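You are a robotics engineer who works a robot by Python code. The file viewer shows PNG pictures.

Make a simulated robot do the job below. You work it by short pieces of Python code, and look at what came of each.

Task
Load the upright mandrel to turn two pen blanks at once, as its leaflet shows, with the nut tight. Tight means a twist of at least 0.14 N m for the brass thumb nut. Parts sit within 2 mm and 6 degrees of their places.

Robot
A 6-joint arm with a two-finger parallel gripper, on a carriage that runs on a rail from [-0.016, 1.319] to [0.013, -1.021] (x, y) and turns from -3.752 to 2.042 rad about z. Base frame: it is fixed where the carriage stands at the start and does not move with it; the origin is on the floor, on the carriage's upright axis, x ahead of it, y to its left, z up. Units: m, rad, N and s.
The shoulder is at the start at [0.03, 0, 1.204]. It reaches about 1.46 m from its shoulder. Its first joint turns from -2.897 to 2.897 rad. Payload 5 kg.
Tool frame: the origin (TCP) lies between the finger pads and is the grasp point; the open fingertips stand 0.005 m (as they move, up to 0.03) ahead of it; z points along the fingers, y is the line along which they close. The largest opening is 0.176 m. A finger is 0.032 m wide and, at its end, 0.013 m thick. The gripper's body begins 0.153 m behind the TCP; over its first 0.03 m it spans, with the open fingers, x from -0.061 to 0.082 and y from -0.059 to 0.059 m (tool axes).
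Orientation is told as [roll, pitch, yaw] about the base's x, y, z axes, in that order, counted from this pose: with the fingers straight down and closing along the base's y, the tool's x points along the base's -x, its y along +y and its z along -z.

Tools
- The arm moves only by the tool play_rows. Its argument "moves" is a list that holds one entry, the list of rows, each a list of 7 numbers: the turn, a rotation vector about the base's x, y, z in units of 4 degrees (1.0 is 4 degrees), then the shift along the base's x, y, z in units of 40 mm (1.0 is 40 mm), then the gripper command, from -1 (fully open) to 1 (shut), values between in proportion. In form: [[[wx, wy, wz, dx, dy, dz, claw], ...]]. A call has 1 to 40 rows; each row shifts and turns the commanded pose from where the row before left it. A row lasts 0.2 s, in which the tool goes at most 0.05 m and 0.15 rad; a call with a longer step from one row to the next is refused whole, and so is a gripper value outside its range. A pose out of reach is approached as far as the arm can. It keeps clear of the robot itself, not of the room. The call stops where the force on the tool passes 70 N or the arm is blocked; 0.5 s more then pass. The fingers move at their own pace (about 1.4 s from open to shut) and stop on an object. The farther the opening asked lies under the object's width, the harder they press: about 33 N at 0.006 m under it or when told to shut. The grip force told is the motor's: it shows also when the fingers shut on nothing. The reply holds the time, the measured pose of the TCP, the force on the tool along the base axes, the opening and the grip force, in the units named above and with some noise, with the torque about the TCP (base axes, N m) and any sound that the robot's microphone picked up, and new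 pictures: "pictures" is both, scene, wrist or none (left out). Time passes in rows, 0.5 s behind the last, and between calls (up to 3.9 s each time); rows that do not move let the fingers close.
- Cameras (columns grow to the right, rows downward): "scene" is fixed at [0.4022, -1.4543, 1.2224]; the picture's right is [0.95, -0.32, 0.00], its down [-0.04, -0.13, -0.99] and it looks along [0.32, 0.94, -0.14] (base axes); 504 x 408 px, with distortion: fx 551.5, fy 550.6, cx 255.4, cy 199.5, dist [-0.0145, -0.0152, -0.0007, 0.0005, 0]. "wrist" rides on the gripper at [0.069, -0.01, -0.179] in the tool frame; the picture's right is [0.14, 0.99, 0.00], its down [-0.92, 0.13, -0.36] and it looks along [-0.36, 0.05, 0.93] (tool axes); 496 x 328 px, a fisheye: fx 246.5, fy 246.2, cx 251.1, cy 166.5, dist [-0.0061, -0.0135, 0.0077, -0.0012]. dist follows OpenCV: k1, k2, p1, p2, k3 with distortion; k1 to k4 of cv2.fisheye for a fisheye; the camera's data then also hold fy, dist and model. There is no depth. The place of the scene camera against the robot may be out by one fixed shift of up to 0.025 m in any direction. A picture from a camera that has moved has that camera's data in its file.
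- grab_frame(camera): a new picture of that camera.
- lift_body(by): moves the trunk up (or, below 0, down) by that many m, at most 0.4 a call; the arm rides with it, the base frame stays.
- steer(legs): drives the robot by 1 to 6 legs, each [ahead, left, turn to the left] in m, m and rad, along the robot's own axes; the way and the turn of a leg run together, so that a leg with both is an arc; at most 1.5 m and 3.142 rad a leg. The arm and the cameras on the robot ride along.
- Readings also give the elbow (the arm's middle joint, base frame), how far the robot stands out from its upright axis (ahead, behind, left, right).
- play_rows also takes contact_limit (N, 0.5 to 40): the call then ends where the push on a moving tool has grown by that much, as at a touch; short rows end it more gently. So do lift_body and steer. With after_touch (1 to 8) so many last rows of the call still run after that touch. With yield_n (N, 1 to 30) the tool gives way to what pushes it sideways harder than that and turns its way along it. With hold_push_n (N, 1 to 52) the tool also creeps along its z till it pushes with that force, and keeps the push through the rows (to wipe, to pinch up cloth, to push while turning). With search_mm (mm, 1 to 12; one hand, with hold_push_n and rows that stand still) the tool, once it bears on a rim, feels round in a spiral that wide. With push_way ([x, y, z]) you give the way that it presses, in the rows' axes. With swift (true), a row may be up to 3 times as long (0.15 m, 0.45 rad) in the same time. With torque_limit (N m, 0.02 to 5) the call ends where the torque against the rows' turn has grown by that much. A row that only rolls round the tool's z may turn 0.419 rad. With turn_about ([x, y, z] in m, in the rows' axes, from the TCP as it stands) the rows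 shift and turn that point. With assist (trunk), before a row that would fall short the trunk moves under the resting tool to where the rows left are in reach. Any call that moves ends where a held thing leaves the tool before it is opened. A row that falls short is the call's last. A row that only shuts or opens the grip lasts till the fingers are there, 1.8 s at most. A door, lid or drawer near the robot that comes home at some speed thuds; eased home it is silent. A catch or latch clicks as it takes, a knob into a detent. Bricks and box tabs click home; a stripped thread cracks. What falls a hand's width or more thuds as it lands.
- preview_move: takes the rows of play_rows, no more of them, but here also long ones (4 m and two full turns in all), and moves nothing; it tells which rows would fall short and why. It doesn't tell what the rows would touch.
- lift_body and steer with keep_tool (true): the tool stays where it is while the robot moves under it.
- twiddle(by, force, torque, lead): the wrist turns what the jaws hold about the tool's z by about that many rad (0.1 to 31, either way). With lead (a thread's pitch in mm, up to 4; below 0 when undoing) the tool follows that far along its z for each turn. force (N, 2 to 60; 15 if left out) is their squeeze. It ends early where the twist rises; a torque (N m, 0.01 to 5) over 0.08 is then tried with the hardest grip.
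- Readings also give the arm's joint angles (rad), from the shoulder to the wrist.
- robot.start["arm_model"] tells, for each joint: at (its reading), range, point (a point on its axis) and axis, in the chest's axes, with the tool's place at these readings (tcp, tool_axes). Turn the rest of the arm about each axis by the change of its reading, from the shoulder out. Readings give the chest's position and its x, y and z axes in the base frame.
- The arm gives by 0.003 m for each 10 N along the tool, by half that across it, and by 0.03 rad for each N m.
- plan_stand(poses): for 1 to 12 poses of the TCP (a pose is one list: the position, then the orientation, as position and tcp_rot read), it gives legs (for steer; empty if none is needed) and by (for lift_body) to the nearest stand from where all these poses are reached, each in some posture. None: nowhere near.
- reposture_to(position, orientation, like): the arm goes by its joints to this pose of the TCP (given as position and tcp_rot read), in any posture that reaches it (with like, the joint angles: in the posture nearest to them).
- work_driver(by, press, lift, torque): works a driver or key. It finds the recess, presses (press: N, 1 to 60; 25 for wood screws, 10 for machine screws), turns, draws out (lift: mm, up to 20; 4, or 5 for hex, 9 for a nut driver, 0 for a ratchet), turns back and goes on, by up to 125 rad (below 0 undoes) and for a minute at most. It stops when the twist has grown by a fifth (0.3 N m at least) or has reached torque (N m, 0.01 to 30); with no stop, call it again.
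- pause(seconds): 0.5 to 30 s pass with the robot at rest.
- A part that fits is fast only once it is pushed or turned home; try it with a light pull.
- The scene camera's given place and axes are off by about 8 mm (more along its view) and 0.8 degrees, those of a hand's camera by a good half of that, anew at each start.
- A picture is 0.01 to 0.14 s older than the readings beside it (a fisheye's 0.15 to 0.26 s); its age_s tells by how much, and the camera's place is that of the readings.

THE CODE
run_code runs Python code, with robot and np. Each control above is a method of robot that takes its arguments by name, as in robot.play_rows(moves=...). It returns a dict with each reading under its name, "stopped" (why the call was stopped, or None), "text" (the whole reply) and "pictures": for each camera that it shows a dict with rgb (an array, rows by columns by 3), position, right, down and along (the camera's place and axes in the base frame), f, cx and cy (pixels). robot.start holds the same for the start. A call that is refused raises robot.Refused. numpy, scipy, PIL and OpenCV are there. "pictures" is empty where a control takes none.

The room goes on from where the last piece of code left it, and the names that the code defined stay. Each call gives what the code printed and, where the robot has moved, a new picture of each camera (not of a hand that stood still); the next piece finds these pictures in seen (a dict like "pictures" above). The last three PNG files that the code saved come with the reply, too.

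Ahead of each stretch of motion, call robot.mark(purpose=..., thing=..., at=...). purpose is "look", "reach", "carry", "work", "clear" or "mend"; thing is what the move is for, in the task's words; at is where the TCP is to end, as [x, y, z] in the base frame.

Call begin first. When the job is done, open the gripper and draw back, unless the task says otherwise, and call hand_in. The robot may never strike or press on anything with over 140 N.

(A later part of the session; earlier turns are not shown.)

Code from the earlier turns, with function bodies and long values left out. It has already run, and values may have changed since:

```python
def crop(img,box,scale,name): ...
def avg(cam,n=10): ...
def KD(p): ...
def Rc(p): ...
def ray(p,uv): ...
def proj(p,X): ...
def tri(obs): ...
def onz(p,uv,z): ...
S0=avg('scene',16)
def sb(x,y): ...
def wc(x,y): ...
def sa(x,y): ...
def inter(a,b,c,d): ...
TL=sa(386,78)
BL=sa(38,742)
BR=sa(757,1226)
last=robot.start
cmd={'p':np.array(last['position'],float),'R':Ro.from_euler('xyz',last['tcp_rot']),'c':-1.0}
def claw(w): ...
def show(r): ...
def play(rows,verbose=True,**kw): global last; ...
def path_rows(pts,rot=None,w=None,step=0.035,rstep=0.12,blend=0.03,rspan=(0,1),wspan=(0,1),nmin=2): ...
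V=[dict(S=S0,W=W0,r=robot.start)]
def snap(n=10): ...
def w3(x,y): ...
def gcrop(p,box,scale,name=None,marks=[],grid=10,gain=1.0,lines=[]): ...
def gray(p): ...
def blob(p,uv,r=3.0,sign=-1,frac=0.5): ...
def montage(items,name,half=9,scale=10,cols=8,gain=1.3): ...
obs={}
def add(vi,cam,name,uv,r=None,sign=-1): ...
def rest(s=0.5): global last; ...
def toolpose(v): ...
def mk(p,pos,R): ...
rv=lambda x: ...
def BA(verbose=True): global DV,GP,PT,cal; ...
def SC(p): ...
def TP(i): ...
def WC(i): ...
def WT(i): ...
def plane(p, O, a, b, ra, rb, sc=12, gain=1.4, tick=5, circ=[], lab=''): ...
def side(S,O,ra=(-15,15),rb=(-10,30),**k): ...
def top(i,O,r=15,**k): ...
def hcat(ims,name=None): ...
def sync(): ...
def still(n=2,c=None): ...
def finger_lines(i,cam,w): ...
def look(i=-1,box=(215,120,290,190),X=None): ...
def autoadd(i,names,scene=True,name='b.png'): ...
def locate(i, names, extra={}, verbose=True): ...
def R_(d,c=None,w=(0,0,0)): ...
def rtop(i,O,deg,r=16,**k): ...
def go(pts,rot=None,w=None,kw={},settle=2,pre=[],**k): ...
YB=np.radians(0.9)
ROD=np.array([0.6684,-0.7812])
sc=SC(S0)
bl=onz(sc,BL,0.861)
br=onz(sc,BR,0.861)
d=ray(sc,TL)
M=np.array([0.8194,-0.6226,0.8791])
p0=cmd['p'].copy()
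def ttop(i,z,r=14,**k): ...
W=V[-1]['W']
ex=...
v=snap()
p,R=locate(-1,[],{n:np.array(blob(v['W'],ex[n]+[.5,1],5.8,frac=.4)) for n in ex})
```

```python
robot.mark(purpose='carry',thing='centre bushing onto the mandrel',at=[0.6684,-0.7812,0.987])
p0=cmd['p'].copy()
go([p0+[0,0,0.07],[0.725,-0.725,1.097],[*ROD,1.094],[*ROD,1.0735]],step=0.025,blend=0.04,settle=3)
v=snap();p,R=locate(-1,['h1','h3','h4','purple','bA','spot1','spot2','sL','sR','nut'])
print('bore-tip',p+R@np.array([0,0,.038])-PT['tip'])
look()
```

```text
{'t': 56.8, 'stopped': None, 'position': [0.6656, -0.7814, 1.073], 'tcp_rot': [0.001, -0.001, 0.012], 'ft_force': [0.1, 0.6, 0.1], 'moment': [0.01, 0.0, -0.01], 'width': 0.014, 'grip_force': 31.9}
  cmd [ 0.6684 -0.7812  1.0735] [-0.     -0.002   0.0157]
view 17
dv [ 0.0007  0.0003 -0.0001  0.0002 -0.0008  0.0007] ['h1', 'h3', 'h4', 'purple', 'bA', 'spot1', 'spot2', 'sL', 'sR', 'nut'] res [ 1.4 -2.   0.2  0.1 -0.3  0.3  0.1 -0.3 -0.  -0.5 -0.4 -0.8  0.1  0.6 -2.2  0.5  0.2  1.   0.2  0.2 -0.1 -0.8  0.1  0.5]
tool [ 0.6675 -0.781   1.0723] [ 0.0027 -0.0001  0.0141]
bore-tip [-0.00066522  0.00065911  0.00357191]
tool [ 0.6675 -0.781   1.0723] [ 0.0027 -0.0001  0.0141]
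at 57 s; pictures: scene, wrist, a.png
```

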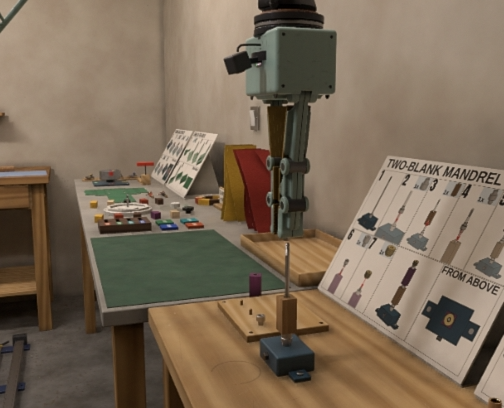

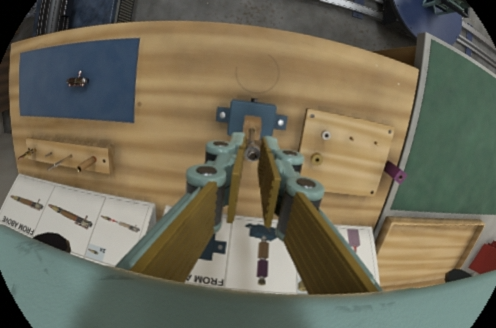

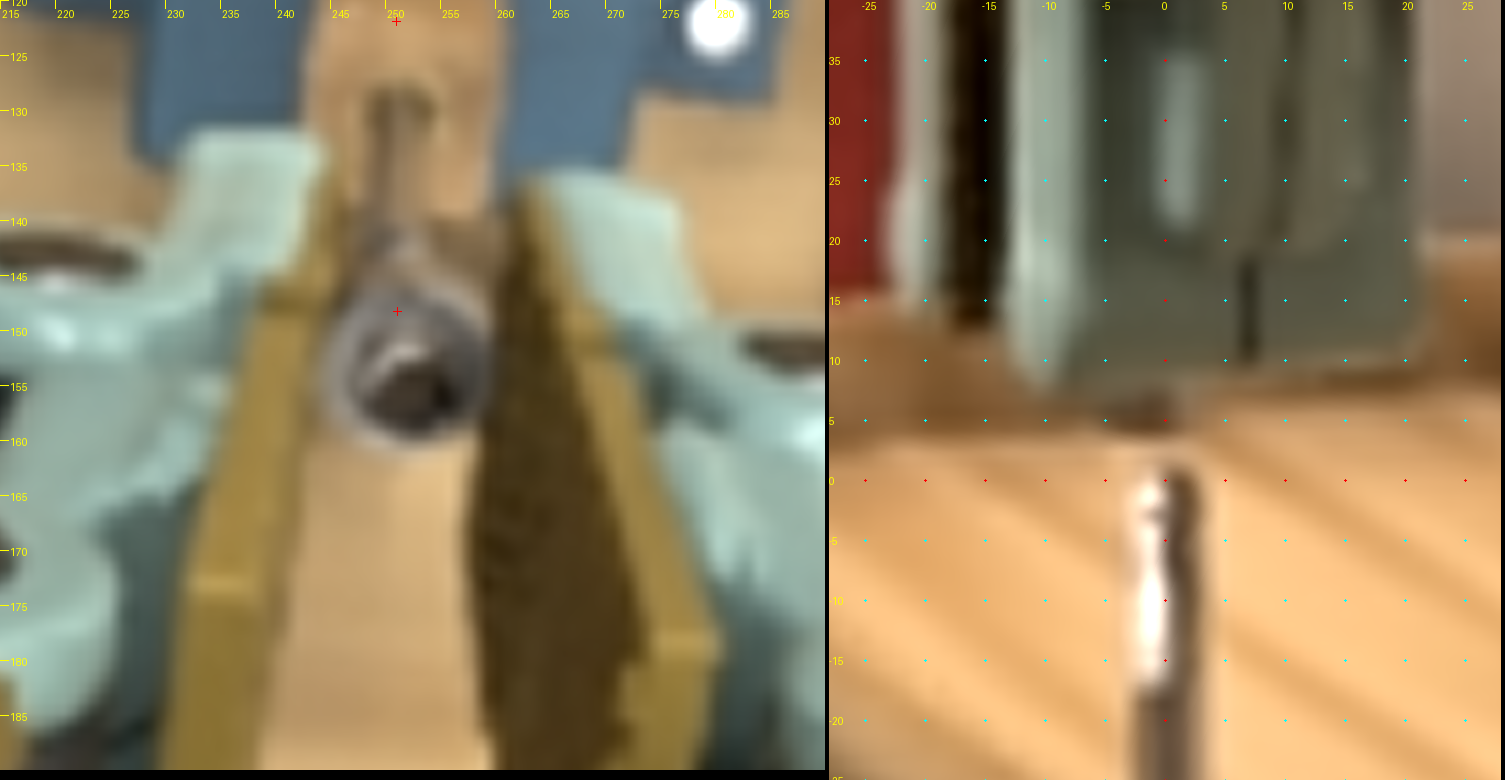

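```python
cmd['p']=p.copy()
play([R_([0.0008,-0.0003,-0.001])]+[R_([0,0,-0.0015])]*5+[R_([0,0,-0.003])]*2+[R_([0,0,-0.005])]*12+[R_([0,0,-0.0015])]*12,contact_limit=6)
snap();p,R=locate(-1,['h1','h3','h4','bA','nut','spot1','spot2']);look(X=PT['collar']+[0,0,.06])
```

```text
{'t': 61.4, 'stopped': "stopped in row 21: the force on the tool changed by as much as was asked; the commanded pose now lies on the row's line, as far along as the tool got", 'position': [0.6677, -0.781, 1.0036], 'tcp_rot': [0.001, -0.003, 0.012], 'ft_force': [1.3, 1.8, -0.7], 'moment': [0.09, 0.03, 0.02], 'width': 0.014, 'grip_force': 32.3}
  cmd [ 0.6683 -0.7813  0.9798] [-0.     -0.002   0.0157]
view 18
dv [-0.0003 -0.0002 -0.0005 -0.0022 -0.0037  0.0003] ['h1', 'h3', 'h4', 'bA', 'nut', 'spot1', 'spot2'] res [ 0.7 -0.4  0.4 -0.  -0.5  0.3 -0.2  0.3  0.4 -0.3 -0.7 -0.1 -0.9  0.  -0.1 -0.6  0.1  0.7]
tool [ 0.6686 -0.7816  1.003 ] [ 0.0027 -0.0028  0.0137]
tool [ 0.6686 -0.7816  1.003 ] [ 0.0027 -0.0028  0.0137]
at 61 s; pictures: scene, wrist, a.png
```

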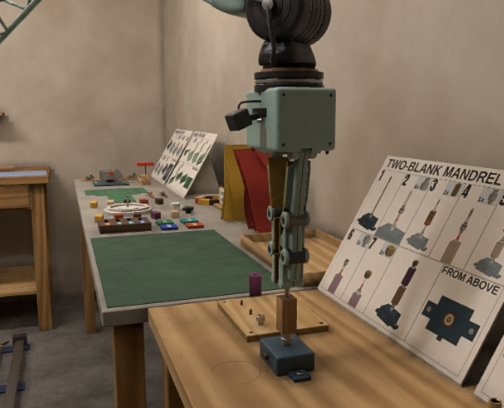

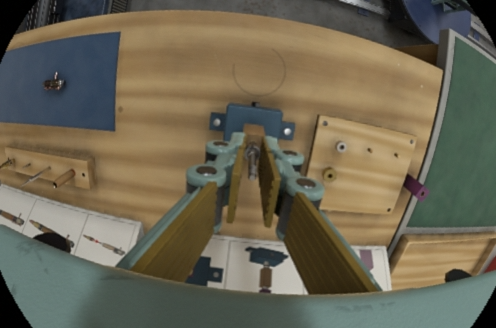

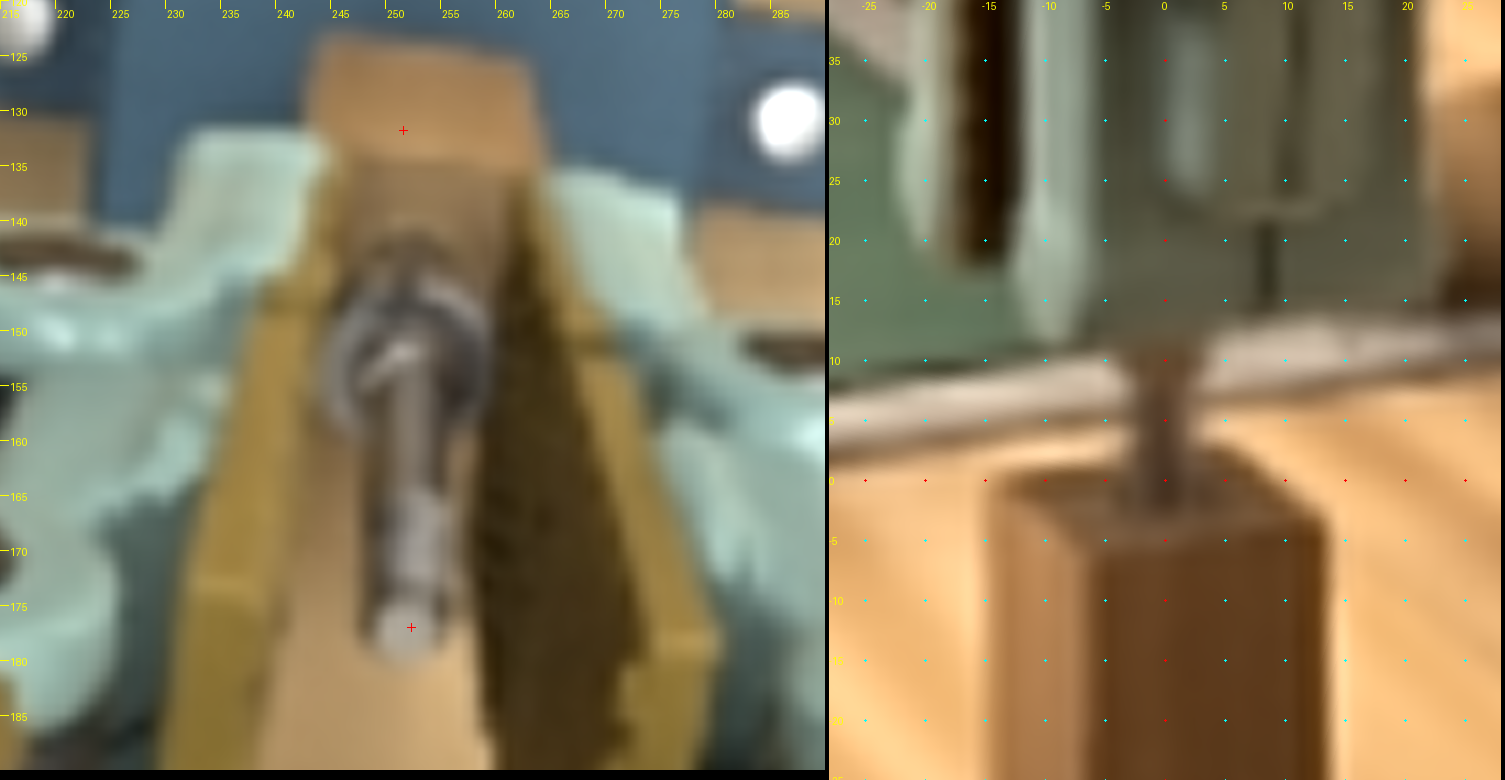

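```python
cmd['p']=p.copy()
play([R_([0.0001,0.0005,-0.0015])]+[R_([0,0,-0.002])]*3+[R_([0,0,-0.0012])]*13,contact_limit=9)
snap();p,R=locate(-1,['h1','h3','h4','bA','nut','spot1','spot2']);look(X=PT['collar']+[0,0,.06])
```

```text
{'t': 65.5, 'stopped': "stopped in row 17: the force on the tool changed by as much as was asked; the commanded pose now lies on the row's line, as far along as the tool got", 'position': [0.6671, -0.7809, 0.9861], 'tcp_rot': [0.001, -0.001, 0.012], 'ft_force': [-1.0, -0.4, 0.2], 'moment': [-0.01, -0.02, -0.01], 'width': 0.014, 'grip_force': 32.3}
  cmd [ 0.6687 -0.7811  0.9799] [-0.     -0.002   0.0157]
view 19
dv [ 0.0003  0.001  -0.0012  0.0007 -0.0007 -0.0018] ['h1', 'h3', 'h4', 'bA', 'nut', 'spot1', 'spot2'] res [ 0.9 -1.2  1.1  0.6 -0.5  0.7  0.1  0.3 -0.1  0.2 -0.4 -0.8 -0.2  0.2 -0.2 -0.1  0.4 -0.2]
tool [ 0.6692 -0.7811  0.9854] [ 0.0022 -0.0002  0.014 ]
tool [ 0.6692 -0.7811  0.9854] [ 0.0022 -0.0002  0.014 ]
at 66 s; pictures: scene, wrist, a.png
```

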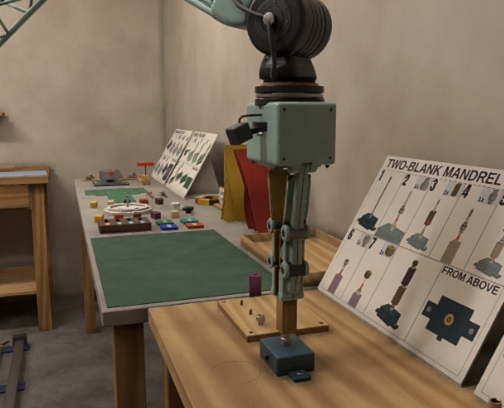

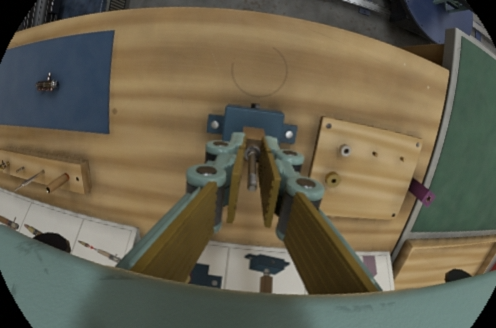

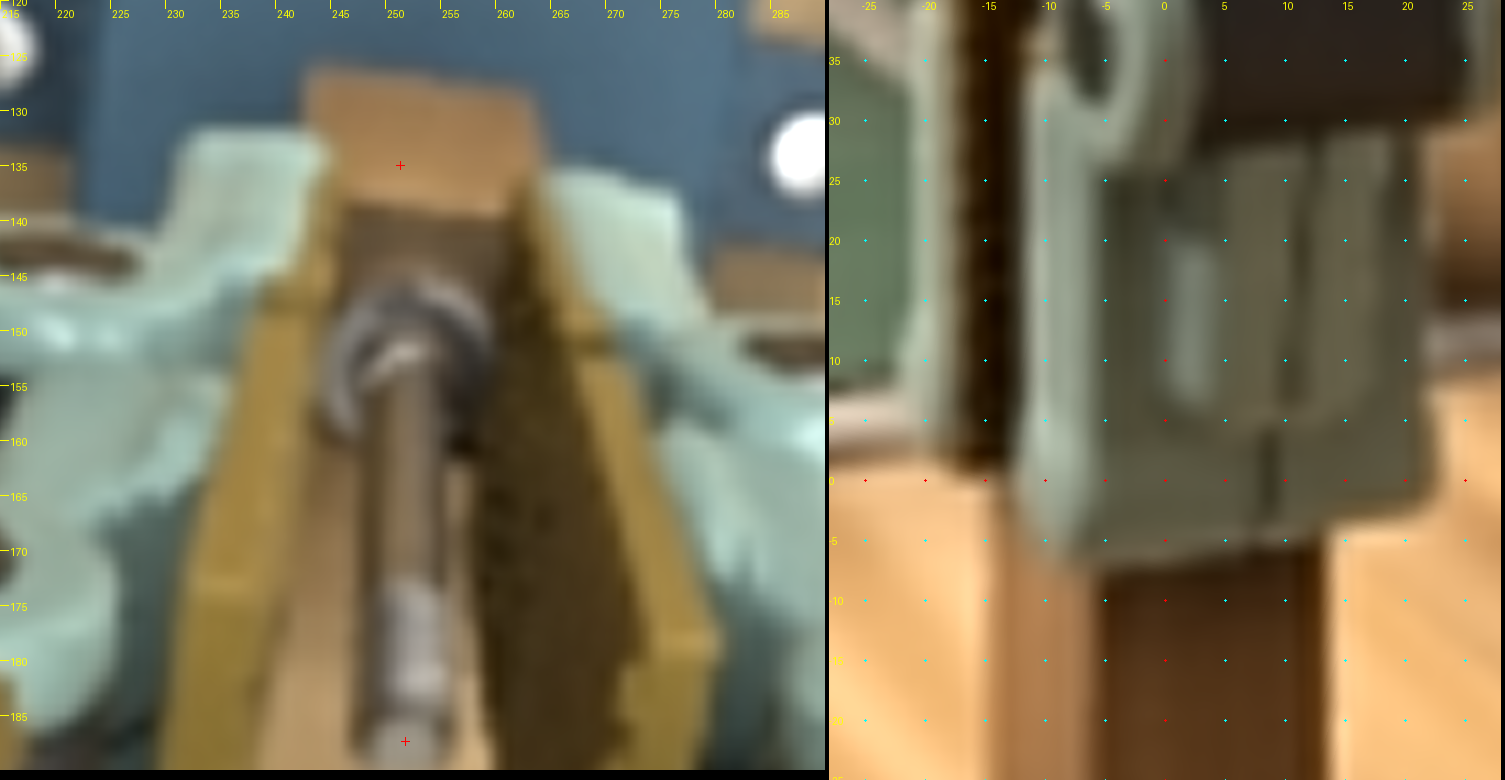

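```python
X,e=tri([(WC(0),(282.5,176.5)),(WC(1),(331,45.3))]);print('neighbour table',X,e);assert X[2]<0.87
cmd['p']=TP(-1)[0].copy()
robot.mark(purpose='clear',thing='centre bushing',at=[float(x) for x in cmd['p']])
play([R_([0,0,0],claw(0.0195))])
U=np.array([0.7133,-0.5091,0.9068])
robot.mark(purpose='reach',thing='purple pen blank',at=[float(U[0]),float(U[1]),0.912])
p0=cmd['p'].copy()
go([p0+[0,0,0.022],p0+[0.062,0.001,0.025],[U[0],U[1],0.985],[U[0],U[1],0.912]],rot=[0,0,np.radians(-24.3)],w=0.046,step=0.025,blend=0.035,rspan=(0.35,0.8),wspan=(0,0.1),settle=3)
v=snap();p,R=TP(-1);print(p)
gcrop(v['W'],(0,0,496,328),3,'a.png',grid=20,marks=[proj(WC(-1),PT[n]) for n in PT],lines=finger_lines(-1,WC(-1),last['width']))
hcat([side(v['S'],PT['collar'],ra=(-20,20),rb=(-10,90),sc=10),ttop(-1,p[2]-U[2],circ=[(0,0,4.3)],sc=16,r=16)],'b.png')
```

```text
neighbour table [ 0.44476025 -0.47014358  0.85948005] [array([0.3, 0.1]), array([-0.3, -0.1])]
{'t': 66.2, 'stopped': None, 'position': [0.6686, -0.7796, 0.9869], 'tcp_rot': [0.0, -0.001, 0.012], 'ft_force': [0.6, 1.0, 0.6], 'moment': [0.02, 0.03, -0.01], 'width': 0.0192, 'grip_force': 0.1}
  cmd [ 0.6692 -0.7811  0.9854] [-0.     -0.002   0.0157]
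{'t': 71.2, 'stopped': None, 'position': [0.7121, -0.5092, 0.9135], 'tcp_rot': [0.004, 0.001, -0.421], 'ft_force': [0.0, -0.5, -0.2], 'moment': [0.01, 0.0, -0.02], 'width': 0.0459, 'grip_force': 0.0}
  cmd [ 0.7133 -0.5091  0.912 ] [ 0.      0.     -0.4241]
view 20
[ 0.71116592 -0.50943398  0.91265312]
at 71 s; pictures: scene, wrist, a.png, b.png
```

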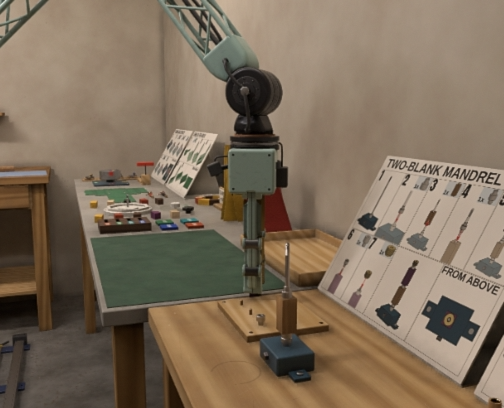

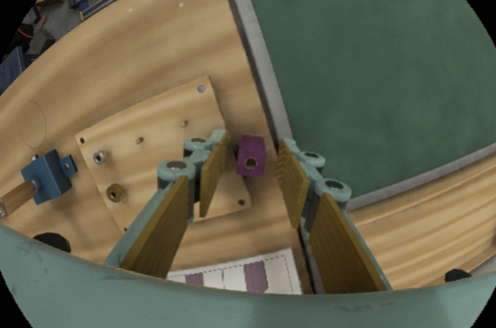

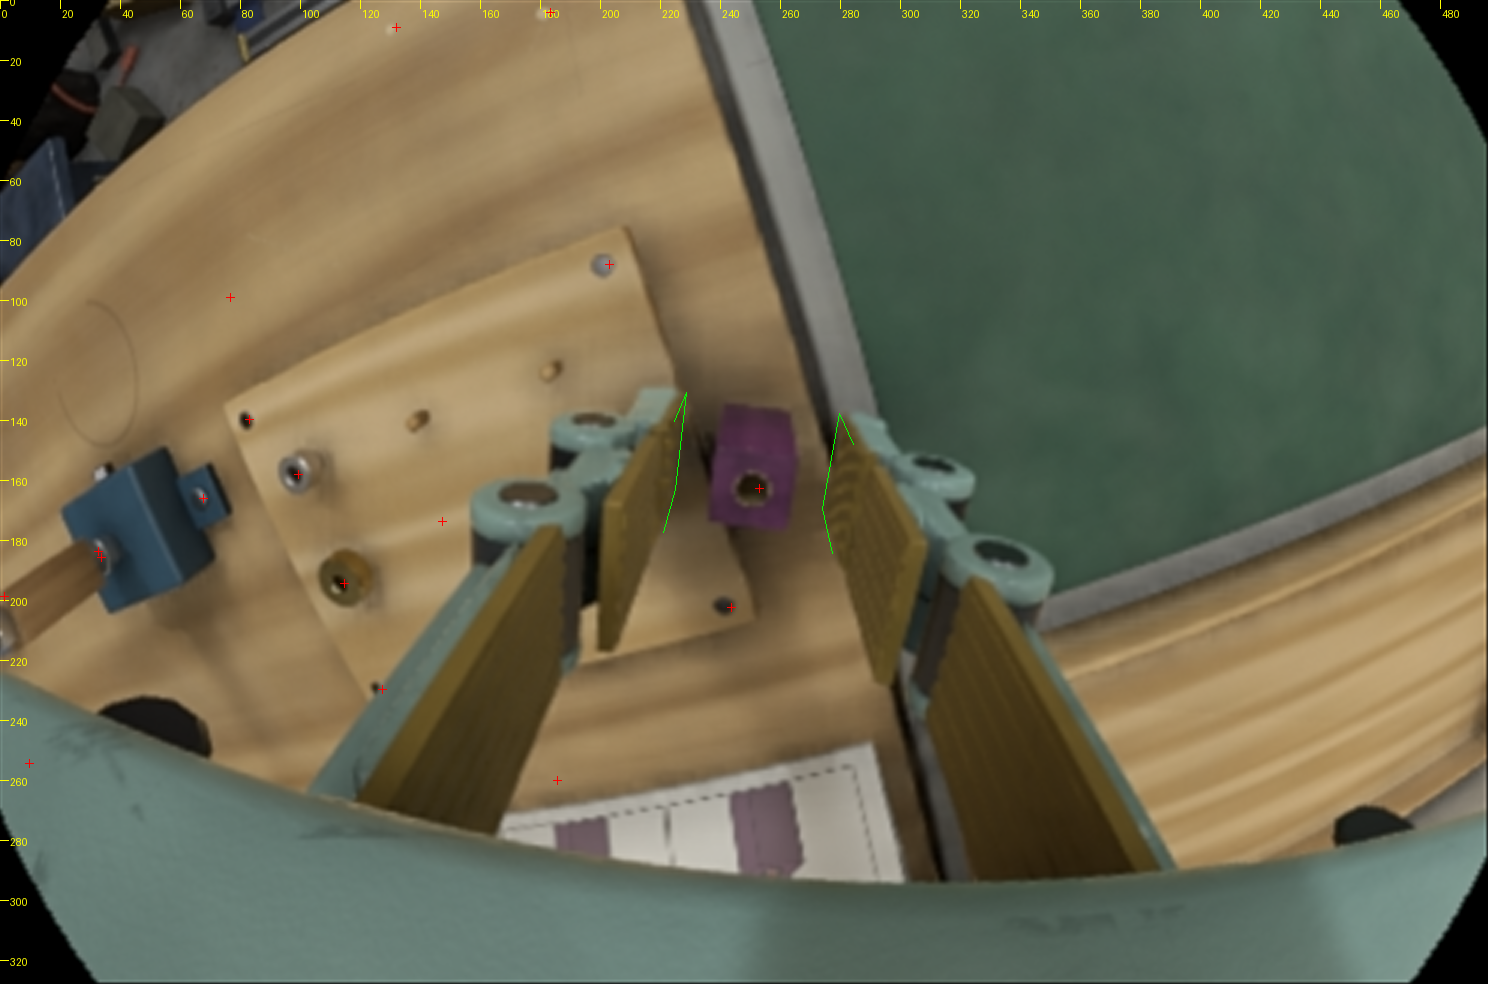

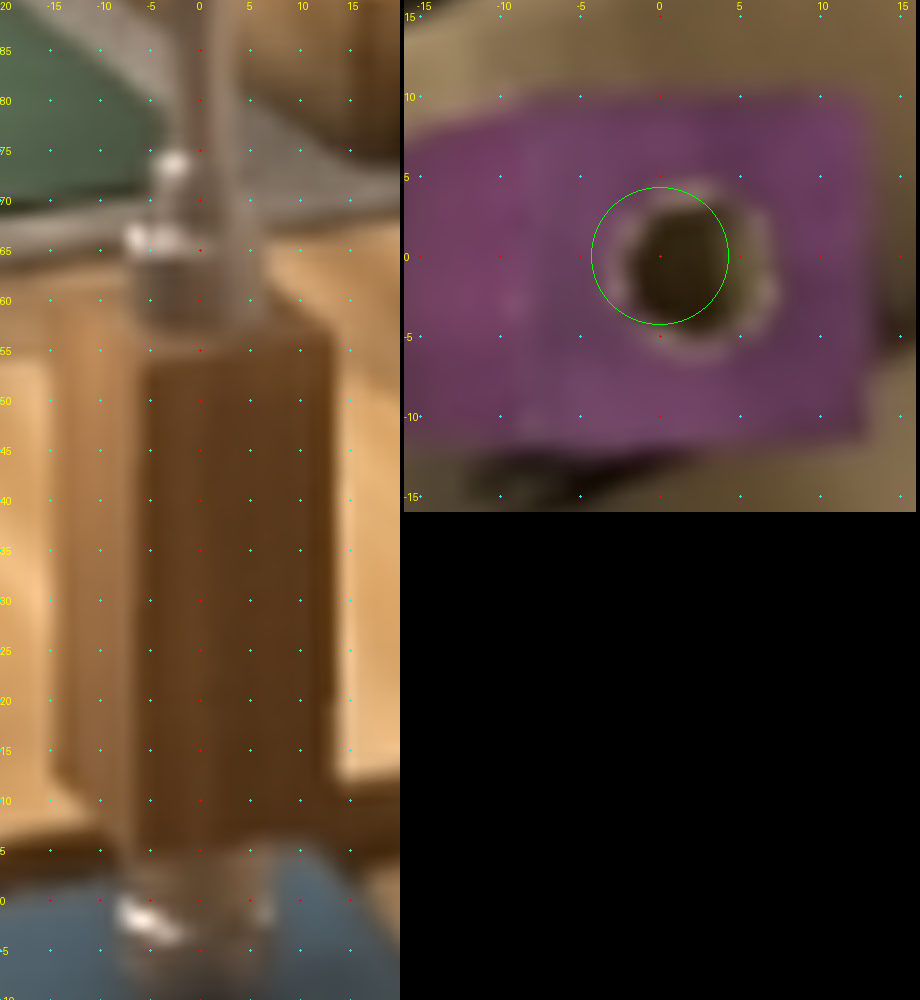

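```python
W=V[-1]['W']
ex={'h3':np.array(blob(W,(201,88.5),5.5,frac=.35)),'h4':np.array(blob(W,(241.3,202),5,frac=.35)),'h1':np.array(blob(W,(82,140),4.3)),'bA':np.array(blob(W,(97.7,158.3),4))}
p,R=locate(-1,[],ex);cmd['p']=p.copy()
play([R_([0.0008,-0.0008,0],claw(0.040)),R_([0.0008,-0.0008,0],claw(0.034))]+[R_([0,0,0],claw(w)) for w in(0.029,0.025,0.020,0.012,0.012)])
v=snap();p,R=locate(-1,[],{n:np.array(blob(v['W'],ex[n]+[1,-1.5],5.,frac=.4)) for n in ex})
hz=p[2]-U[2];hb=p[2]-.857
a=ttop(-1,hz,circ=[(0,0,4.3)],sc=16,r=16)
assert 0.018<last['width']<0.024 and last['grip_force']>20
robot.mark(purpose='carry',thing='purple pen blank onto the mandrel',at=[0.6684,-0.7812,1.019])
p0=cmd['p'].copy()
go([p0+[0,0,0.07],[0.68,-0.715,1.114],[*ROD,1.112],[*ROD,1.0915]],rot=[0,0,YB],step=0.027,blend=0.04,rspan=(0.12,0.8),settle=3)
v=snap();p,R=locate(-1,['h1','h3','h4','bA','spot1','spot2','sL','sR','nut'])
print('bore-tip',p+R@np.array([0,0,hb])-PT['tip'],hb)
look();hcat([a,ttop(-1,hz,circ=[(0,0,4.3)],sc=16,r=16)],'b.png')
```

```text
dv [ 0.0011  0.0014 -0.0005  0.0007  0.0007 -0.0005] ['h3', 'h4', 'h1', 'bA'] res [ 3.6 -2.2  4.2  0.4  0.1 -2.2 -0.6  0.1 -0.1 -0.5 -0.7  0. ]
tool [ 0.7123 -0.508   0.9122] [ 0.0051  0.0038 -0.4174]
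{'t': 73.5, 'stopped': None, 'position': [0.7134, -0.5092, 0.9133], 'tcp_rot': [0.004, 0.002, -0.424], 'ft_force': [-0.8, 0.2, -0.3], 'moment': [-0.01, -0.02, 0.0], 'width': 0.0217, 'grip_force': 31.2}
  cmd [ 0.7139 -0.5096  0.9122] [ 0.      0.     -0.4241]
view 21
dv [ 0.0001  0.0021 -0.0001  0.0005  0.0015 -0.0008] ['h3', 'h4', 'h1', 'bA'] res [ 3.6 -3.5  4.2  0.3  0.  -1.  -1.2  0.1 -0.1  0.1 -0.4 -0.5]
tool [ 0.7143 -0.5095  0.9128] [ 0.0033  0.0046 -0.4241]
{'t': 78.2, 'stopped': None, 'position': [0.6677, -0.7834, 1.0921], 'tcp_rot': [0.003, 0.0, 0.013], 'ft_force': [-0.2, 0.6, -0.4], 'moment': [0.01, 0.02, -0.01], 'width': 0.0217, 'grip_force': 31.2}
  cmd [ 0.6684 -0.7812  1.0915] [0.     0.     0.0157]
view 22
dv [ 0.0014 -0.0007 -0.0006 -0.0017 -0.0019  0.0003] ['h1', 'h3', 'h4', 'bA', 'spot1', 'spot2', 'sL', 'sR', 'nut'] res [ 1.  -2.1 -0.3 -0.  -0.2  0.5  0.3 -0.4 -0.3 -0.5 -0.4  0.1 -2.2  1.   0.7  0.8 -0.3 -0.2  0.3 -0.2 -0.3  0.1]
tool [ 0.6692 -0.7834  1.0913] [0.0043 0.     0.0149]
bore-tip [ 0.00105327 -0.00163583  0.00483877] 0.055760095088127515
tool [ 0.6692 -0.7834  1.0913] [0.0043 0.     0.0149]
at 78 s; pictures: scene, wrist, a.png, b.png
```

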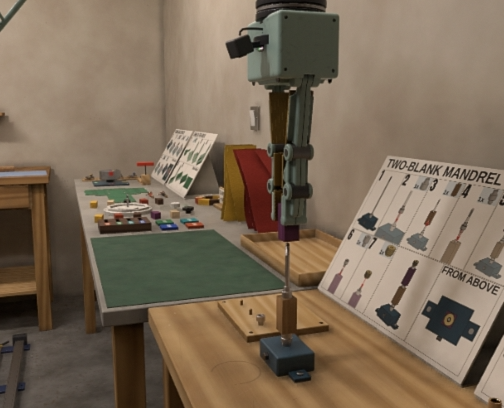

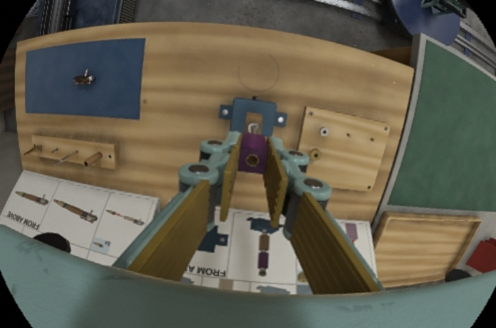

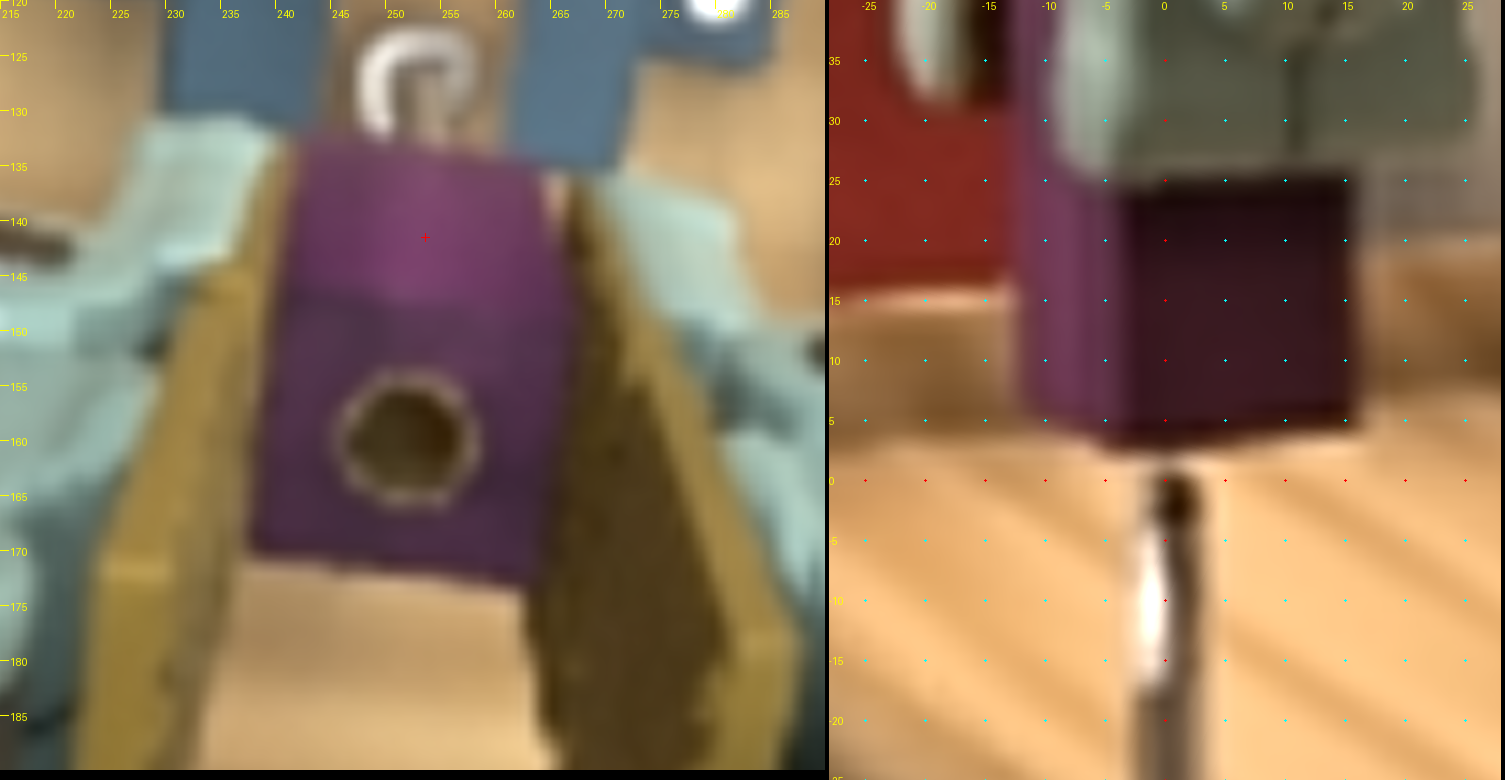

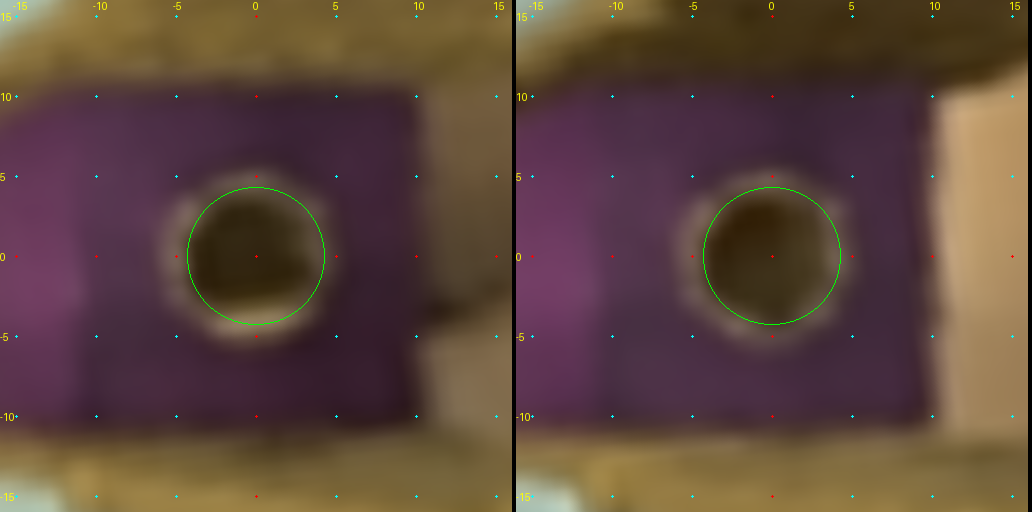

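```python
cmd['p']=p.copy()
play([R_([-0.0005,0.0012,-0.0003]),R_([-0.0004,0.0011,-0.0007])]+[R_([0,0,-0.0015])]*4+[R_([0,0,-0.003])]*2+[R_([0,0,-0.005])]*9+[R_([0,0,-0.002])]+still(2),contact_limit=6)
snap();p,R=locate(-1,['h1','h3','h4','bA','nut','spot1','spot2']);look(X=PT['collar']+[0,0,.07])
```

```text
{'t': 82.4, 'stopped': None, 'position': [0.6671, -0.7803, 1.0327], 'tcp_rot': [0.003, 0.0, 0.013], 'ft_force': [-0.6, -0.7, -0.6], 'moment': [0.01, 0.0, 0.02], 'width': 0.0217, 'grip_force': 31.3}
  cmd [ 0.6683 -0.7811  1.0313] [0.     0.     0.0157]
view 23
dv [ 0.0007  0.0006 -0.0004  0.0001 -0.0007 -0.0006] ['h1', 'h3', 'h4', 'bA', 'nut', 'spot1', 'spot2'] res [ 0.8 -0.4 -0.2  1.  -0.3  0.1  0.5  0.1  0.4  0.2 -0.7 -0.3 -0.4  0.2  0.7  0.  -1.  -0.1]
tool [ 0.6686 -0.7805  1.032 ] [ 0.0047 -0.0008  0.0158]
tool [ 0.6686 -0.7805  1.032 ] [ 0.0047 -0.0008  0.0158]
at 82 s; pictures: scene, wrist, a.png
```

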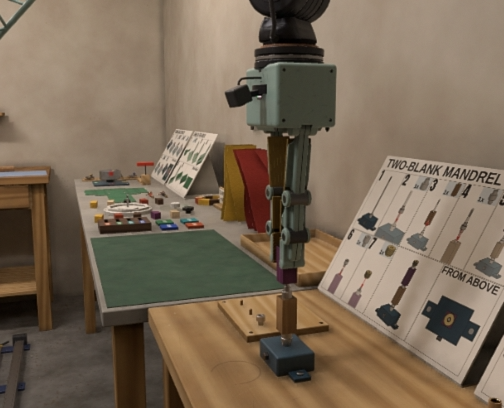

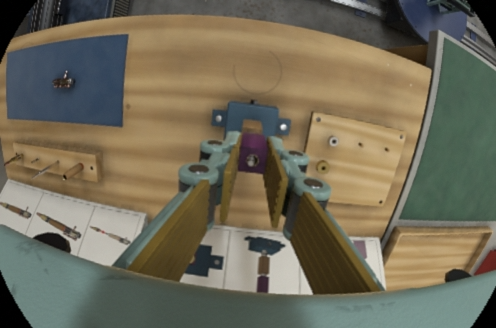

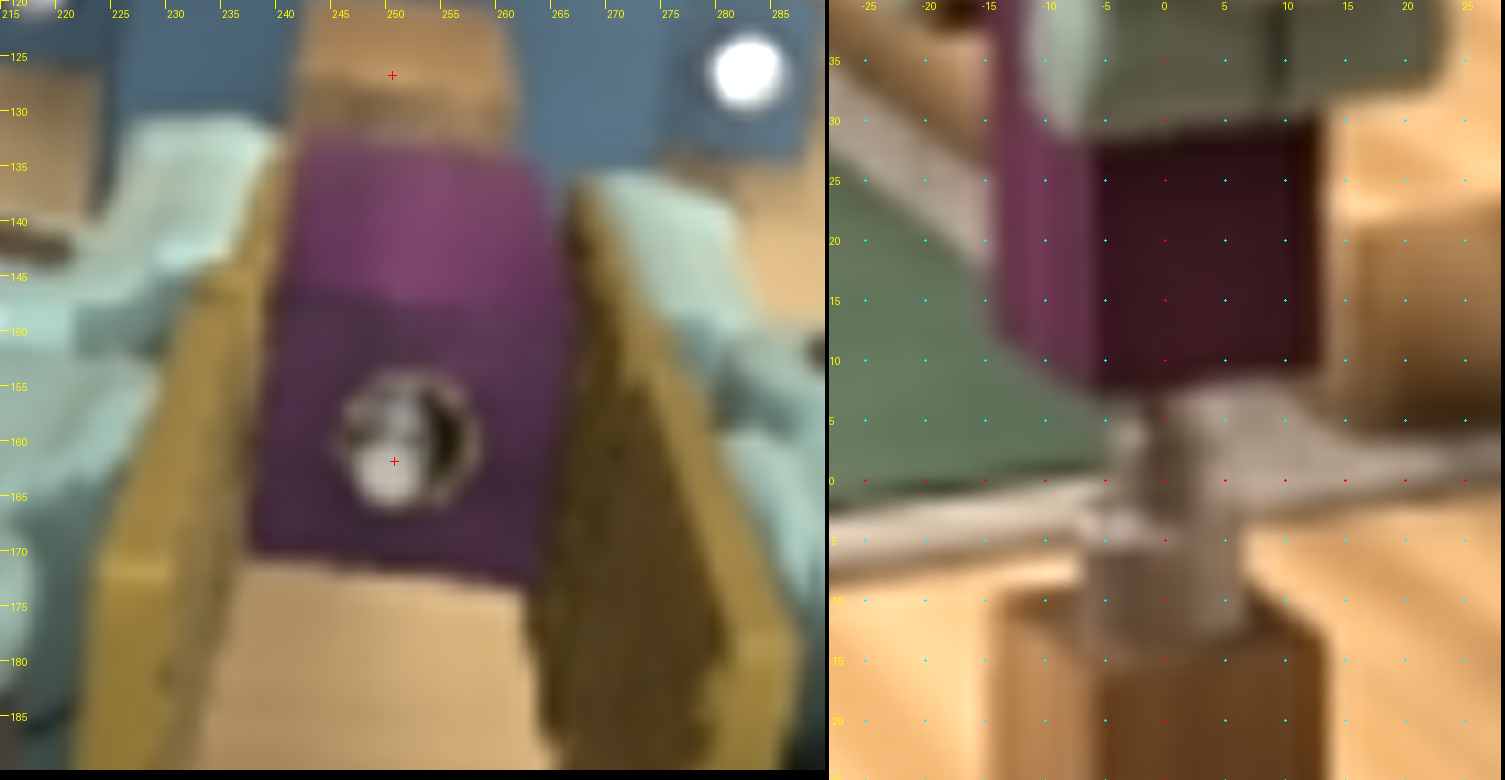

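```python
cmd['p']=p.copy()
play([R_([0,-0.0005,-0.001],w=(-0.001,0,0)),R_([0,-0.0004,-0.001])]+[R_([0,0,-0.0012])]*15,contact_limit=8)
snap();p,R=locate(-1,['h1','h3','h4','bA','nut','spot1','spot2']);look(X=PT['collar']+[0,0,.07])
```

```text
{'t': 86.0, 'stopped': "stopped in row 15: the force on the tool changed by as much as was asked; the commanded pose now lies on the row's line, as far along as the tool got", 'position': [0.6678, -0.7801, 1.0194], 'tcp_rot': [0.001, 0.002, 0.013], 'ft_force': [0.4, 0.0, 0.1], 'moment': [0.01, 0.06, -0.01], 'width': 0.0217, 'grip_force': 30.6}
  cmd [ 0.6686 -0.7814  1.012 ] [-0.001   0.      0.0157]
view 24
dv [ 0.0001  0.0001  0.0001 -0.0012 -0.002  -0.0008] ['h1', 'h3', 'h4', 'bA', 'nut', 'spot1', 'spot2'] res [ 1.  -0.8  0.4  0.3 -0.3  0.   0.6  0.4 -0.6 -0.3 -0.8  0.  -0.6  0.4 -0.3 -0.   0.4  0.2]
tool [ 0.668  -0.7811  1.0192] [ 0.0006 -0.0004  0.0148]
tool [ 0.668  -0.7811  1.0192] [ 0.0006 -0.0004  0.0148]
at 86 s; pictures: scene, wrist, a.png
```

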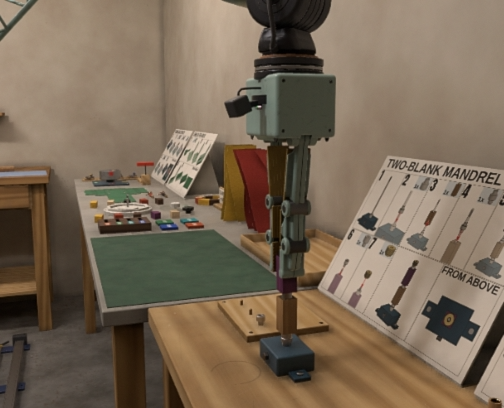

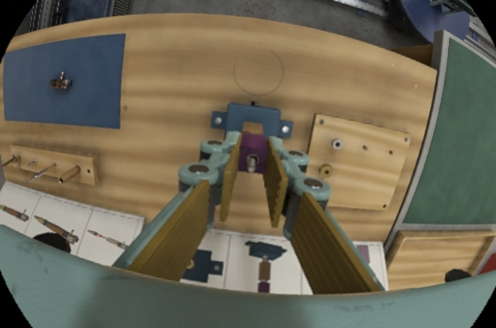

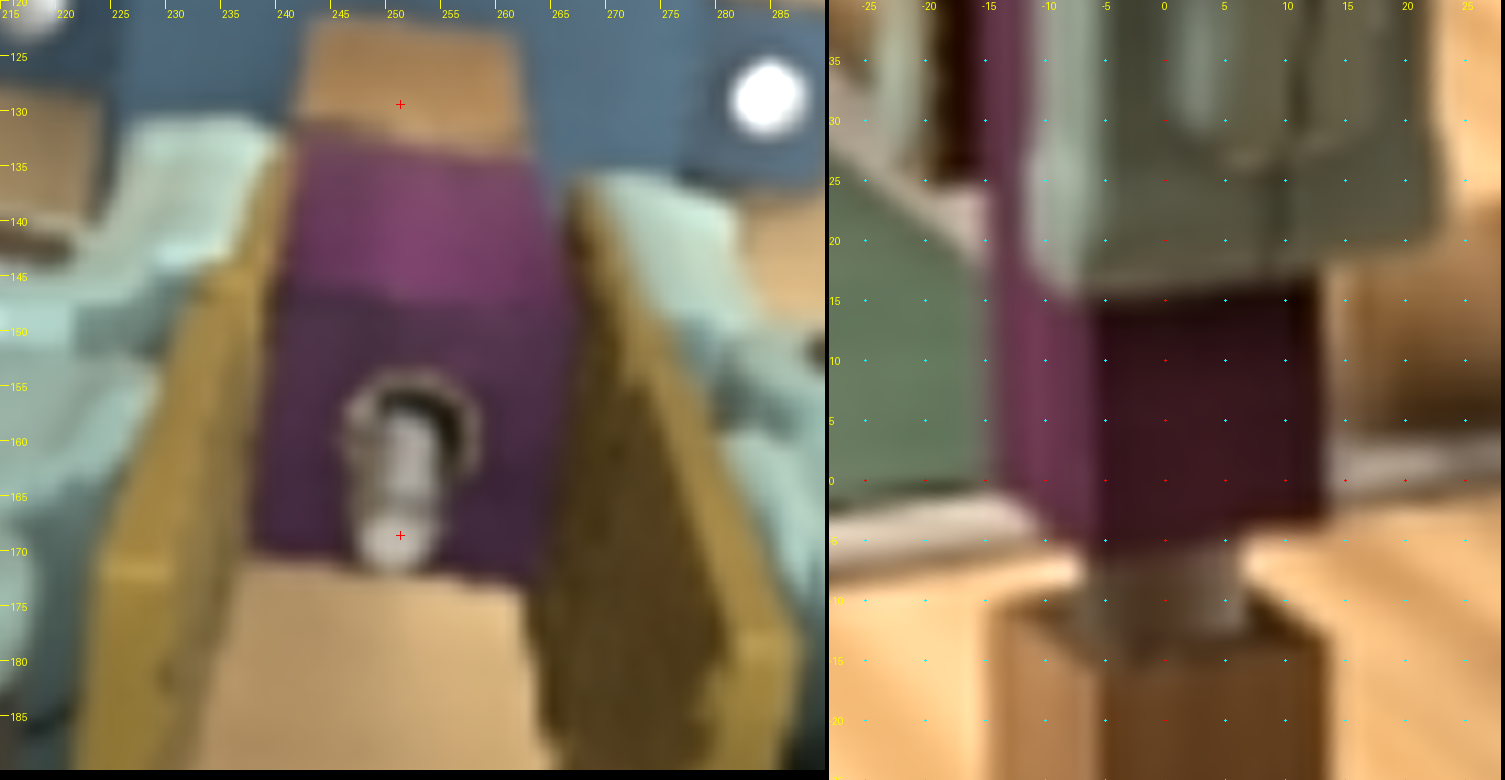

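```python
cmd['p']=TP(-1)[0].copy()
robot.mark(purpose='clear',thing='purple pen blank',at=[float(x) for x in cmd['p']])
play([R_([0,0,0],claw(0.038))])
A=np.array([0.6717,-0.6609,0.8851])
robot.mark(purpose='reach',thing='end bushing (step down)',at=[float(A[0]),float(A[1]),0.908])
p0=cmd['p'].copy()
go([p0+[0,0,0.075],[A[0],A[1],1.06],[A[0],A[1],0.908]],rot=[0,0,YB],step=0.027,blend=0.035,settle=3)
v=snap();p,R=locate(-1,['h1','h3','spot1','spot2','sR'])
gcrop(v['W'],(0,0,496,328),3,'a.png',grid=20,marks=[proj(WC(-1),PT[n]) for n in PT],lines=finger_lines(-1,WC(-1),last['width']))
hcat([side(v['S'],PT['collar'],ra=(-20,20),rb=(-10,145),sc=7),ttop(-1,p[2]-A[2],circ=[(0,0,7),(0,0,3.2)],sc=16,r=16)],'b.png')
```

```text
{'t': 86.7, 'stopped': None, 'position': [0.6678, -0.7801, 1.0194], 'tcp_rot': [0.001, 0.002, 0.013], 'ft_force': [0.6, -0.5, -0.2], 'moment': [0.01, 0.02, -0.01], 'width': 0.0376, 'grip_force': 0.0}
  cmd [ 0.668  -0.7811  1.0192] [-0.001   0.      0.0157]
{'t': 90.8, 'stopped': None, 'position': [0.6703, -0.6602, 0.9081], 'tcp_rot': [0.001, 0.002, 0.013], 'ft_force': [0.3, 0.1, 0.4], 'moment': [-0.02, 0.02, -0.01], 'width': 0.0376, 'grip_force': 0.0}
  cmd [ 0.6717 -0.6609  0.908 ] [0.     0.     0.0157]
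view 25
dv [ 0.001   0.0005 -0.0006  0.0005 -0.0001  0.0003] ['h1', 'h3', 'spot1', 'spot2', 'sR'] res [ 2.3 -2.1  0.9 -0.3  0.2  0.1 -0.3  0.5 -0.8  2.  -0.5 -1.   0.3  0.2]
tool [ 0.6712 -0.66    0.9074] [0.0012 0.002  0.0146]
at 91 s; pictures: scene, wrist, a.png, b.png
```

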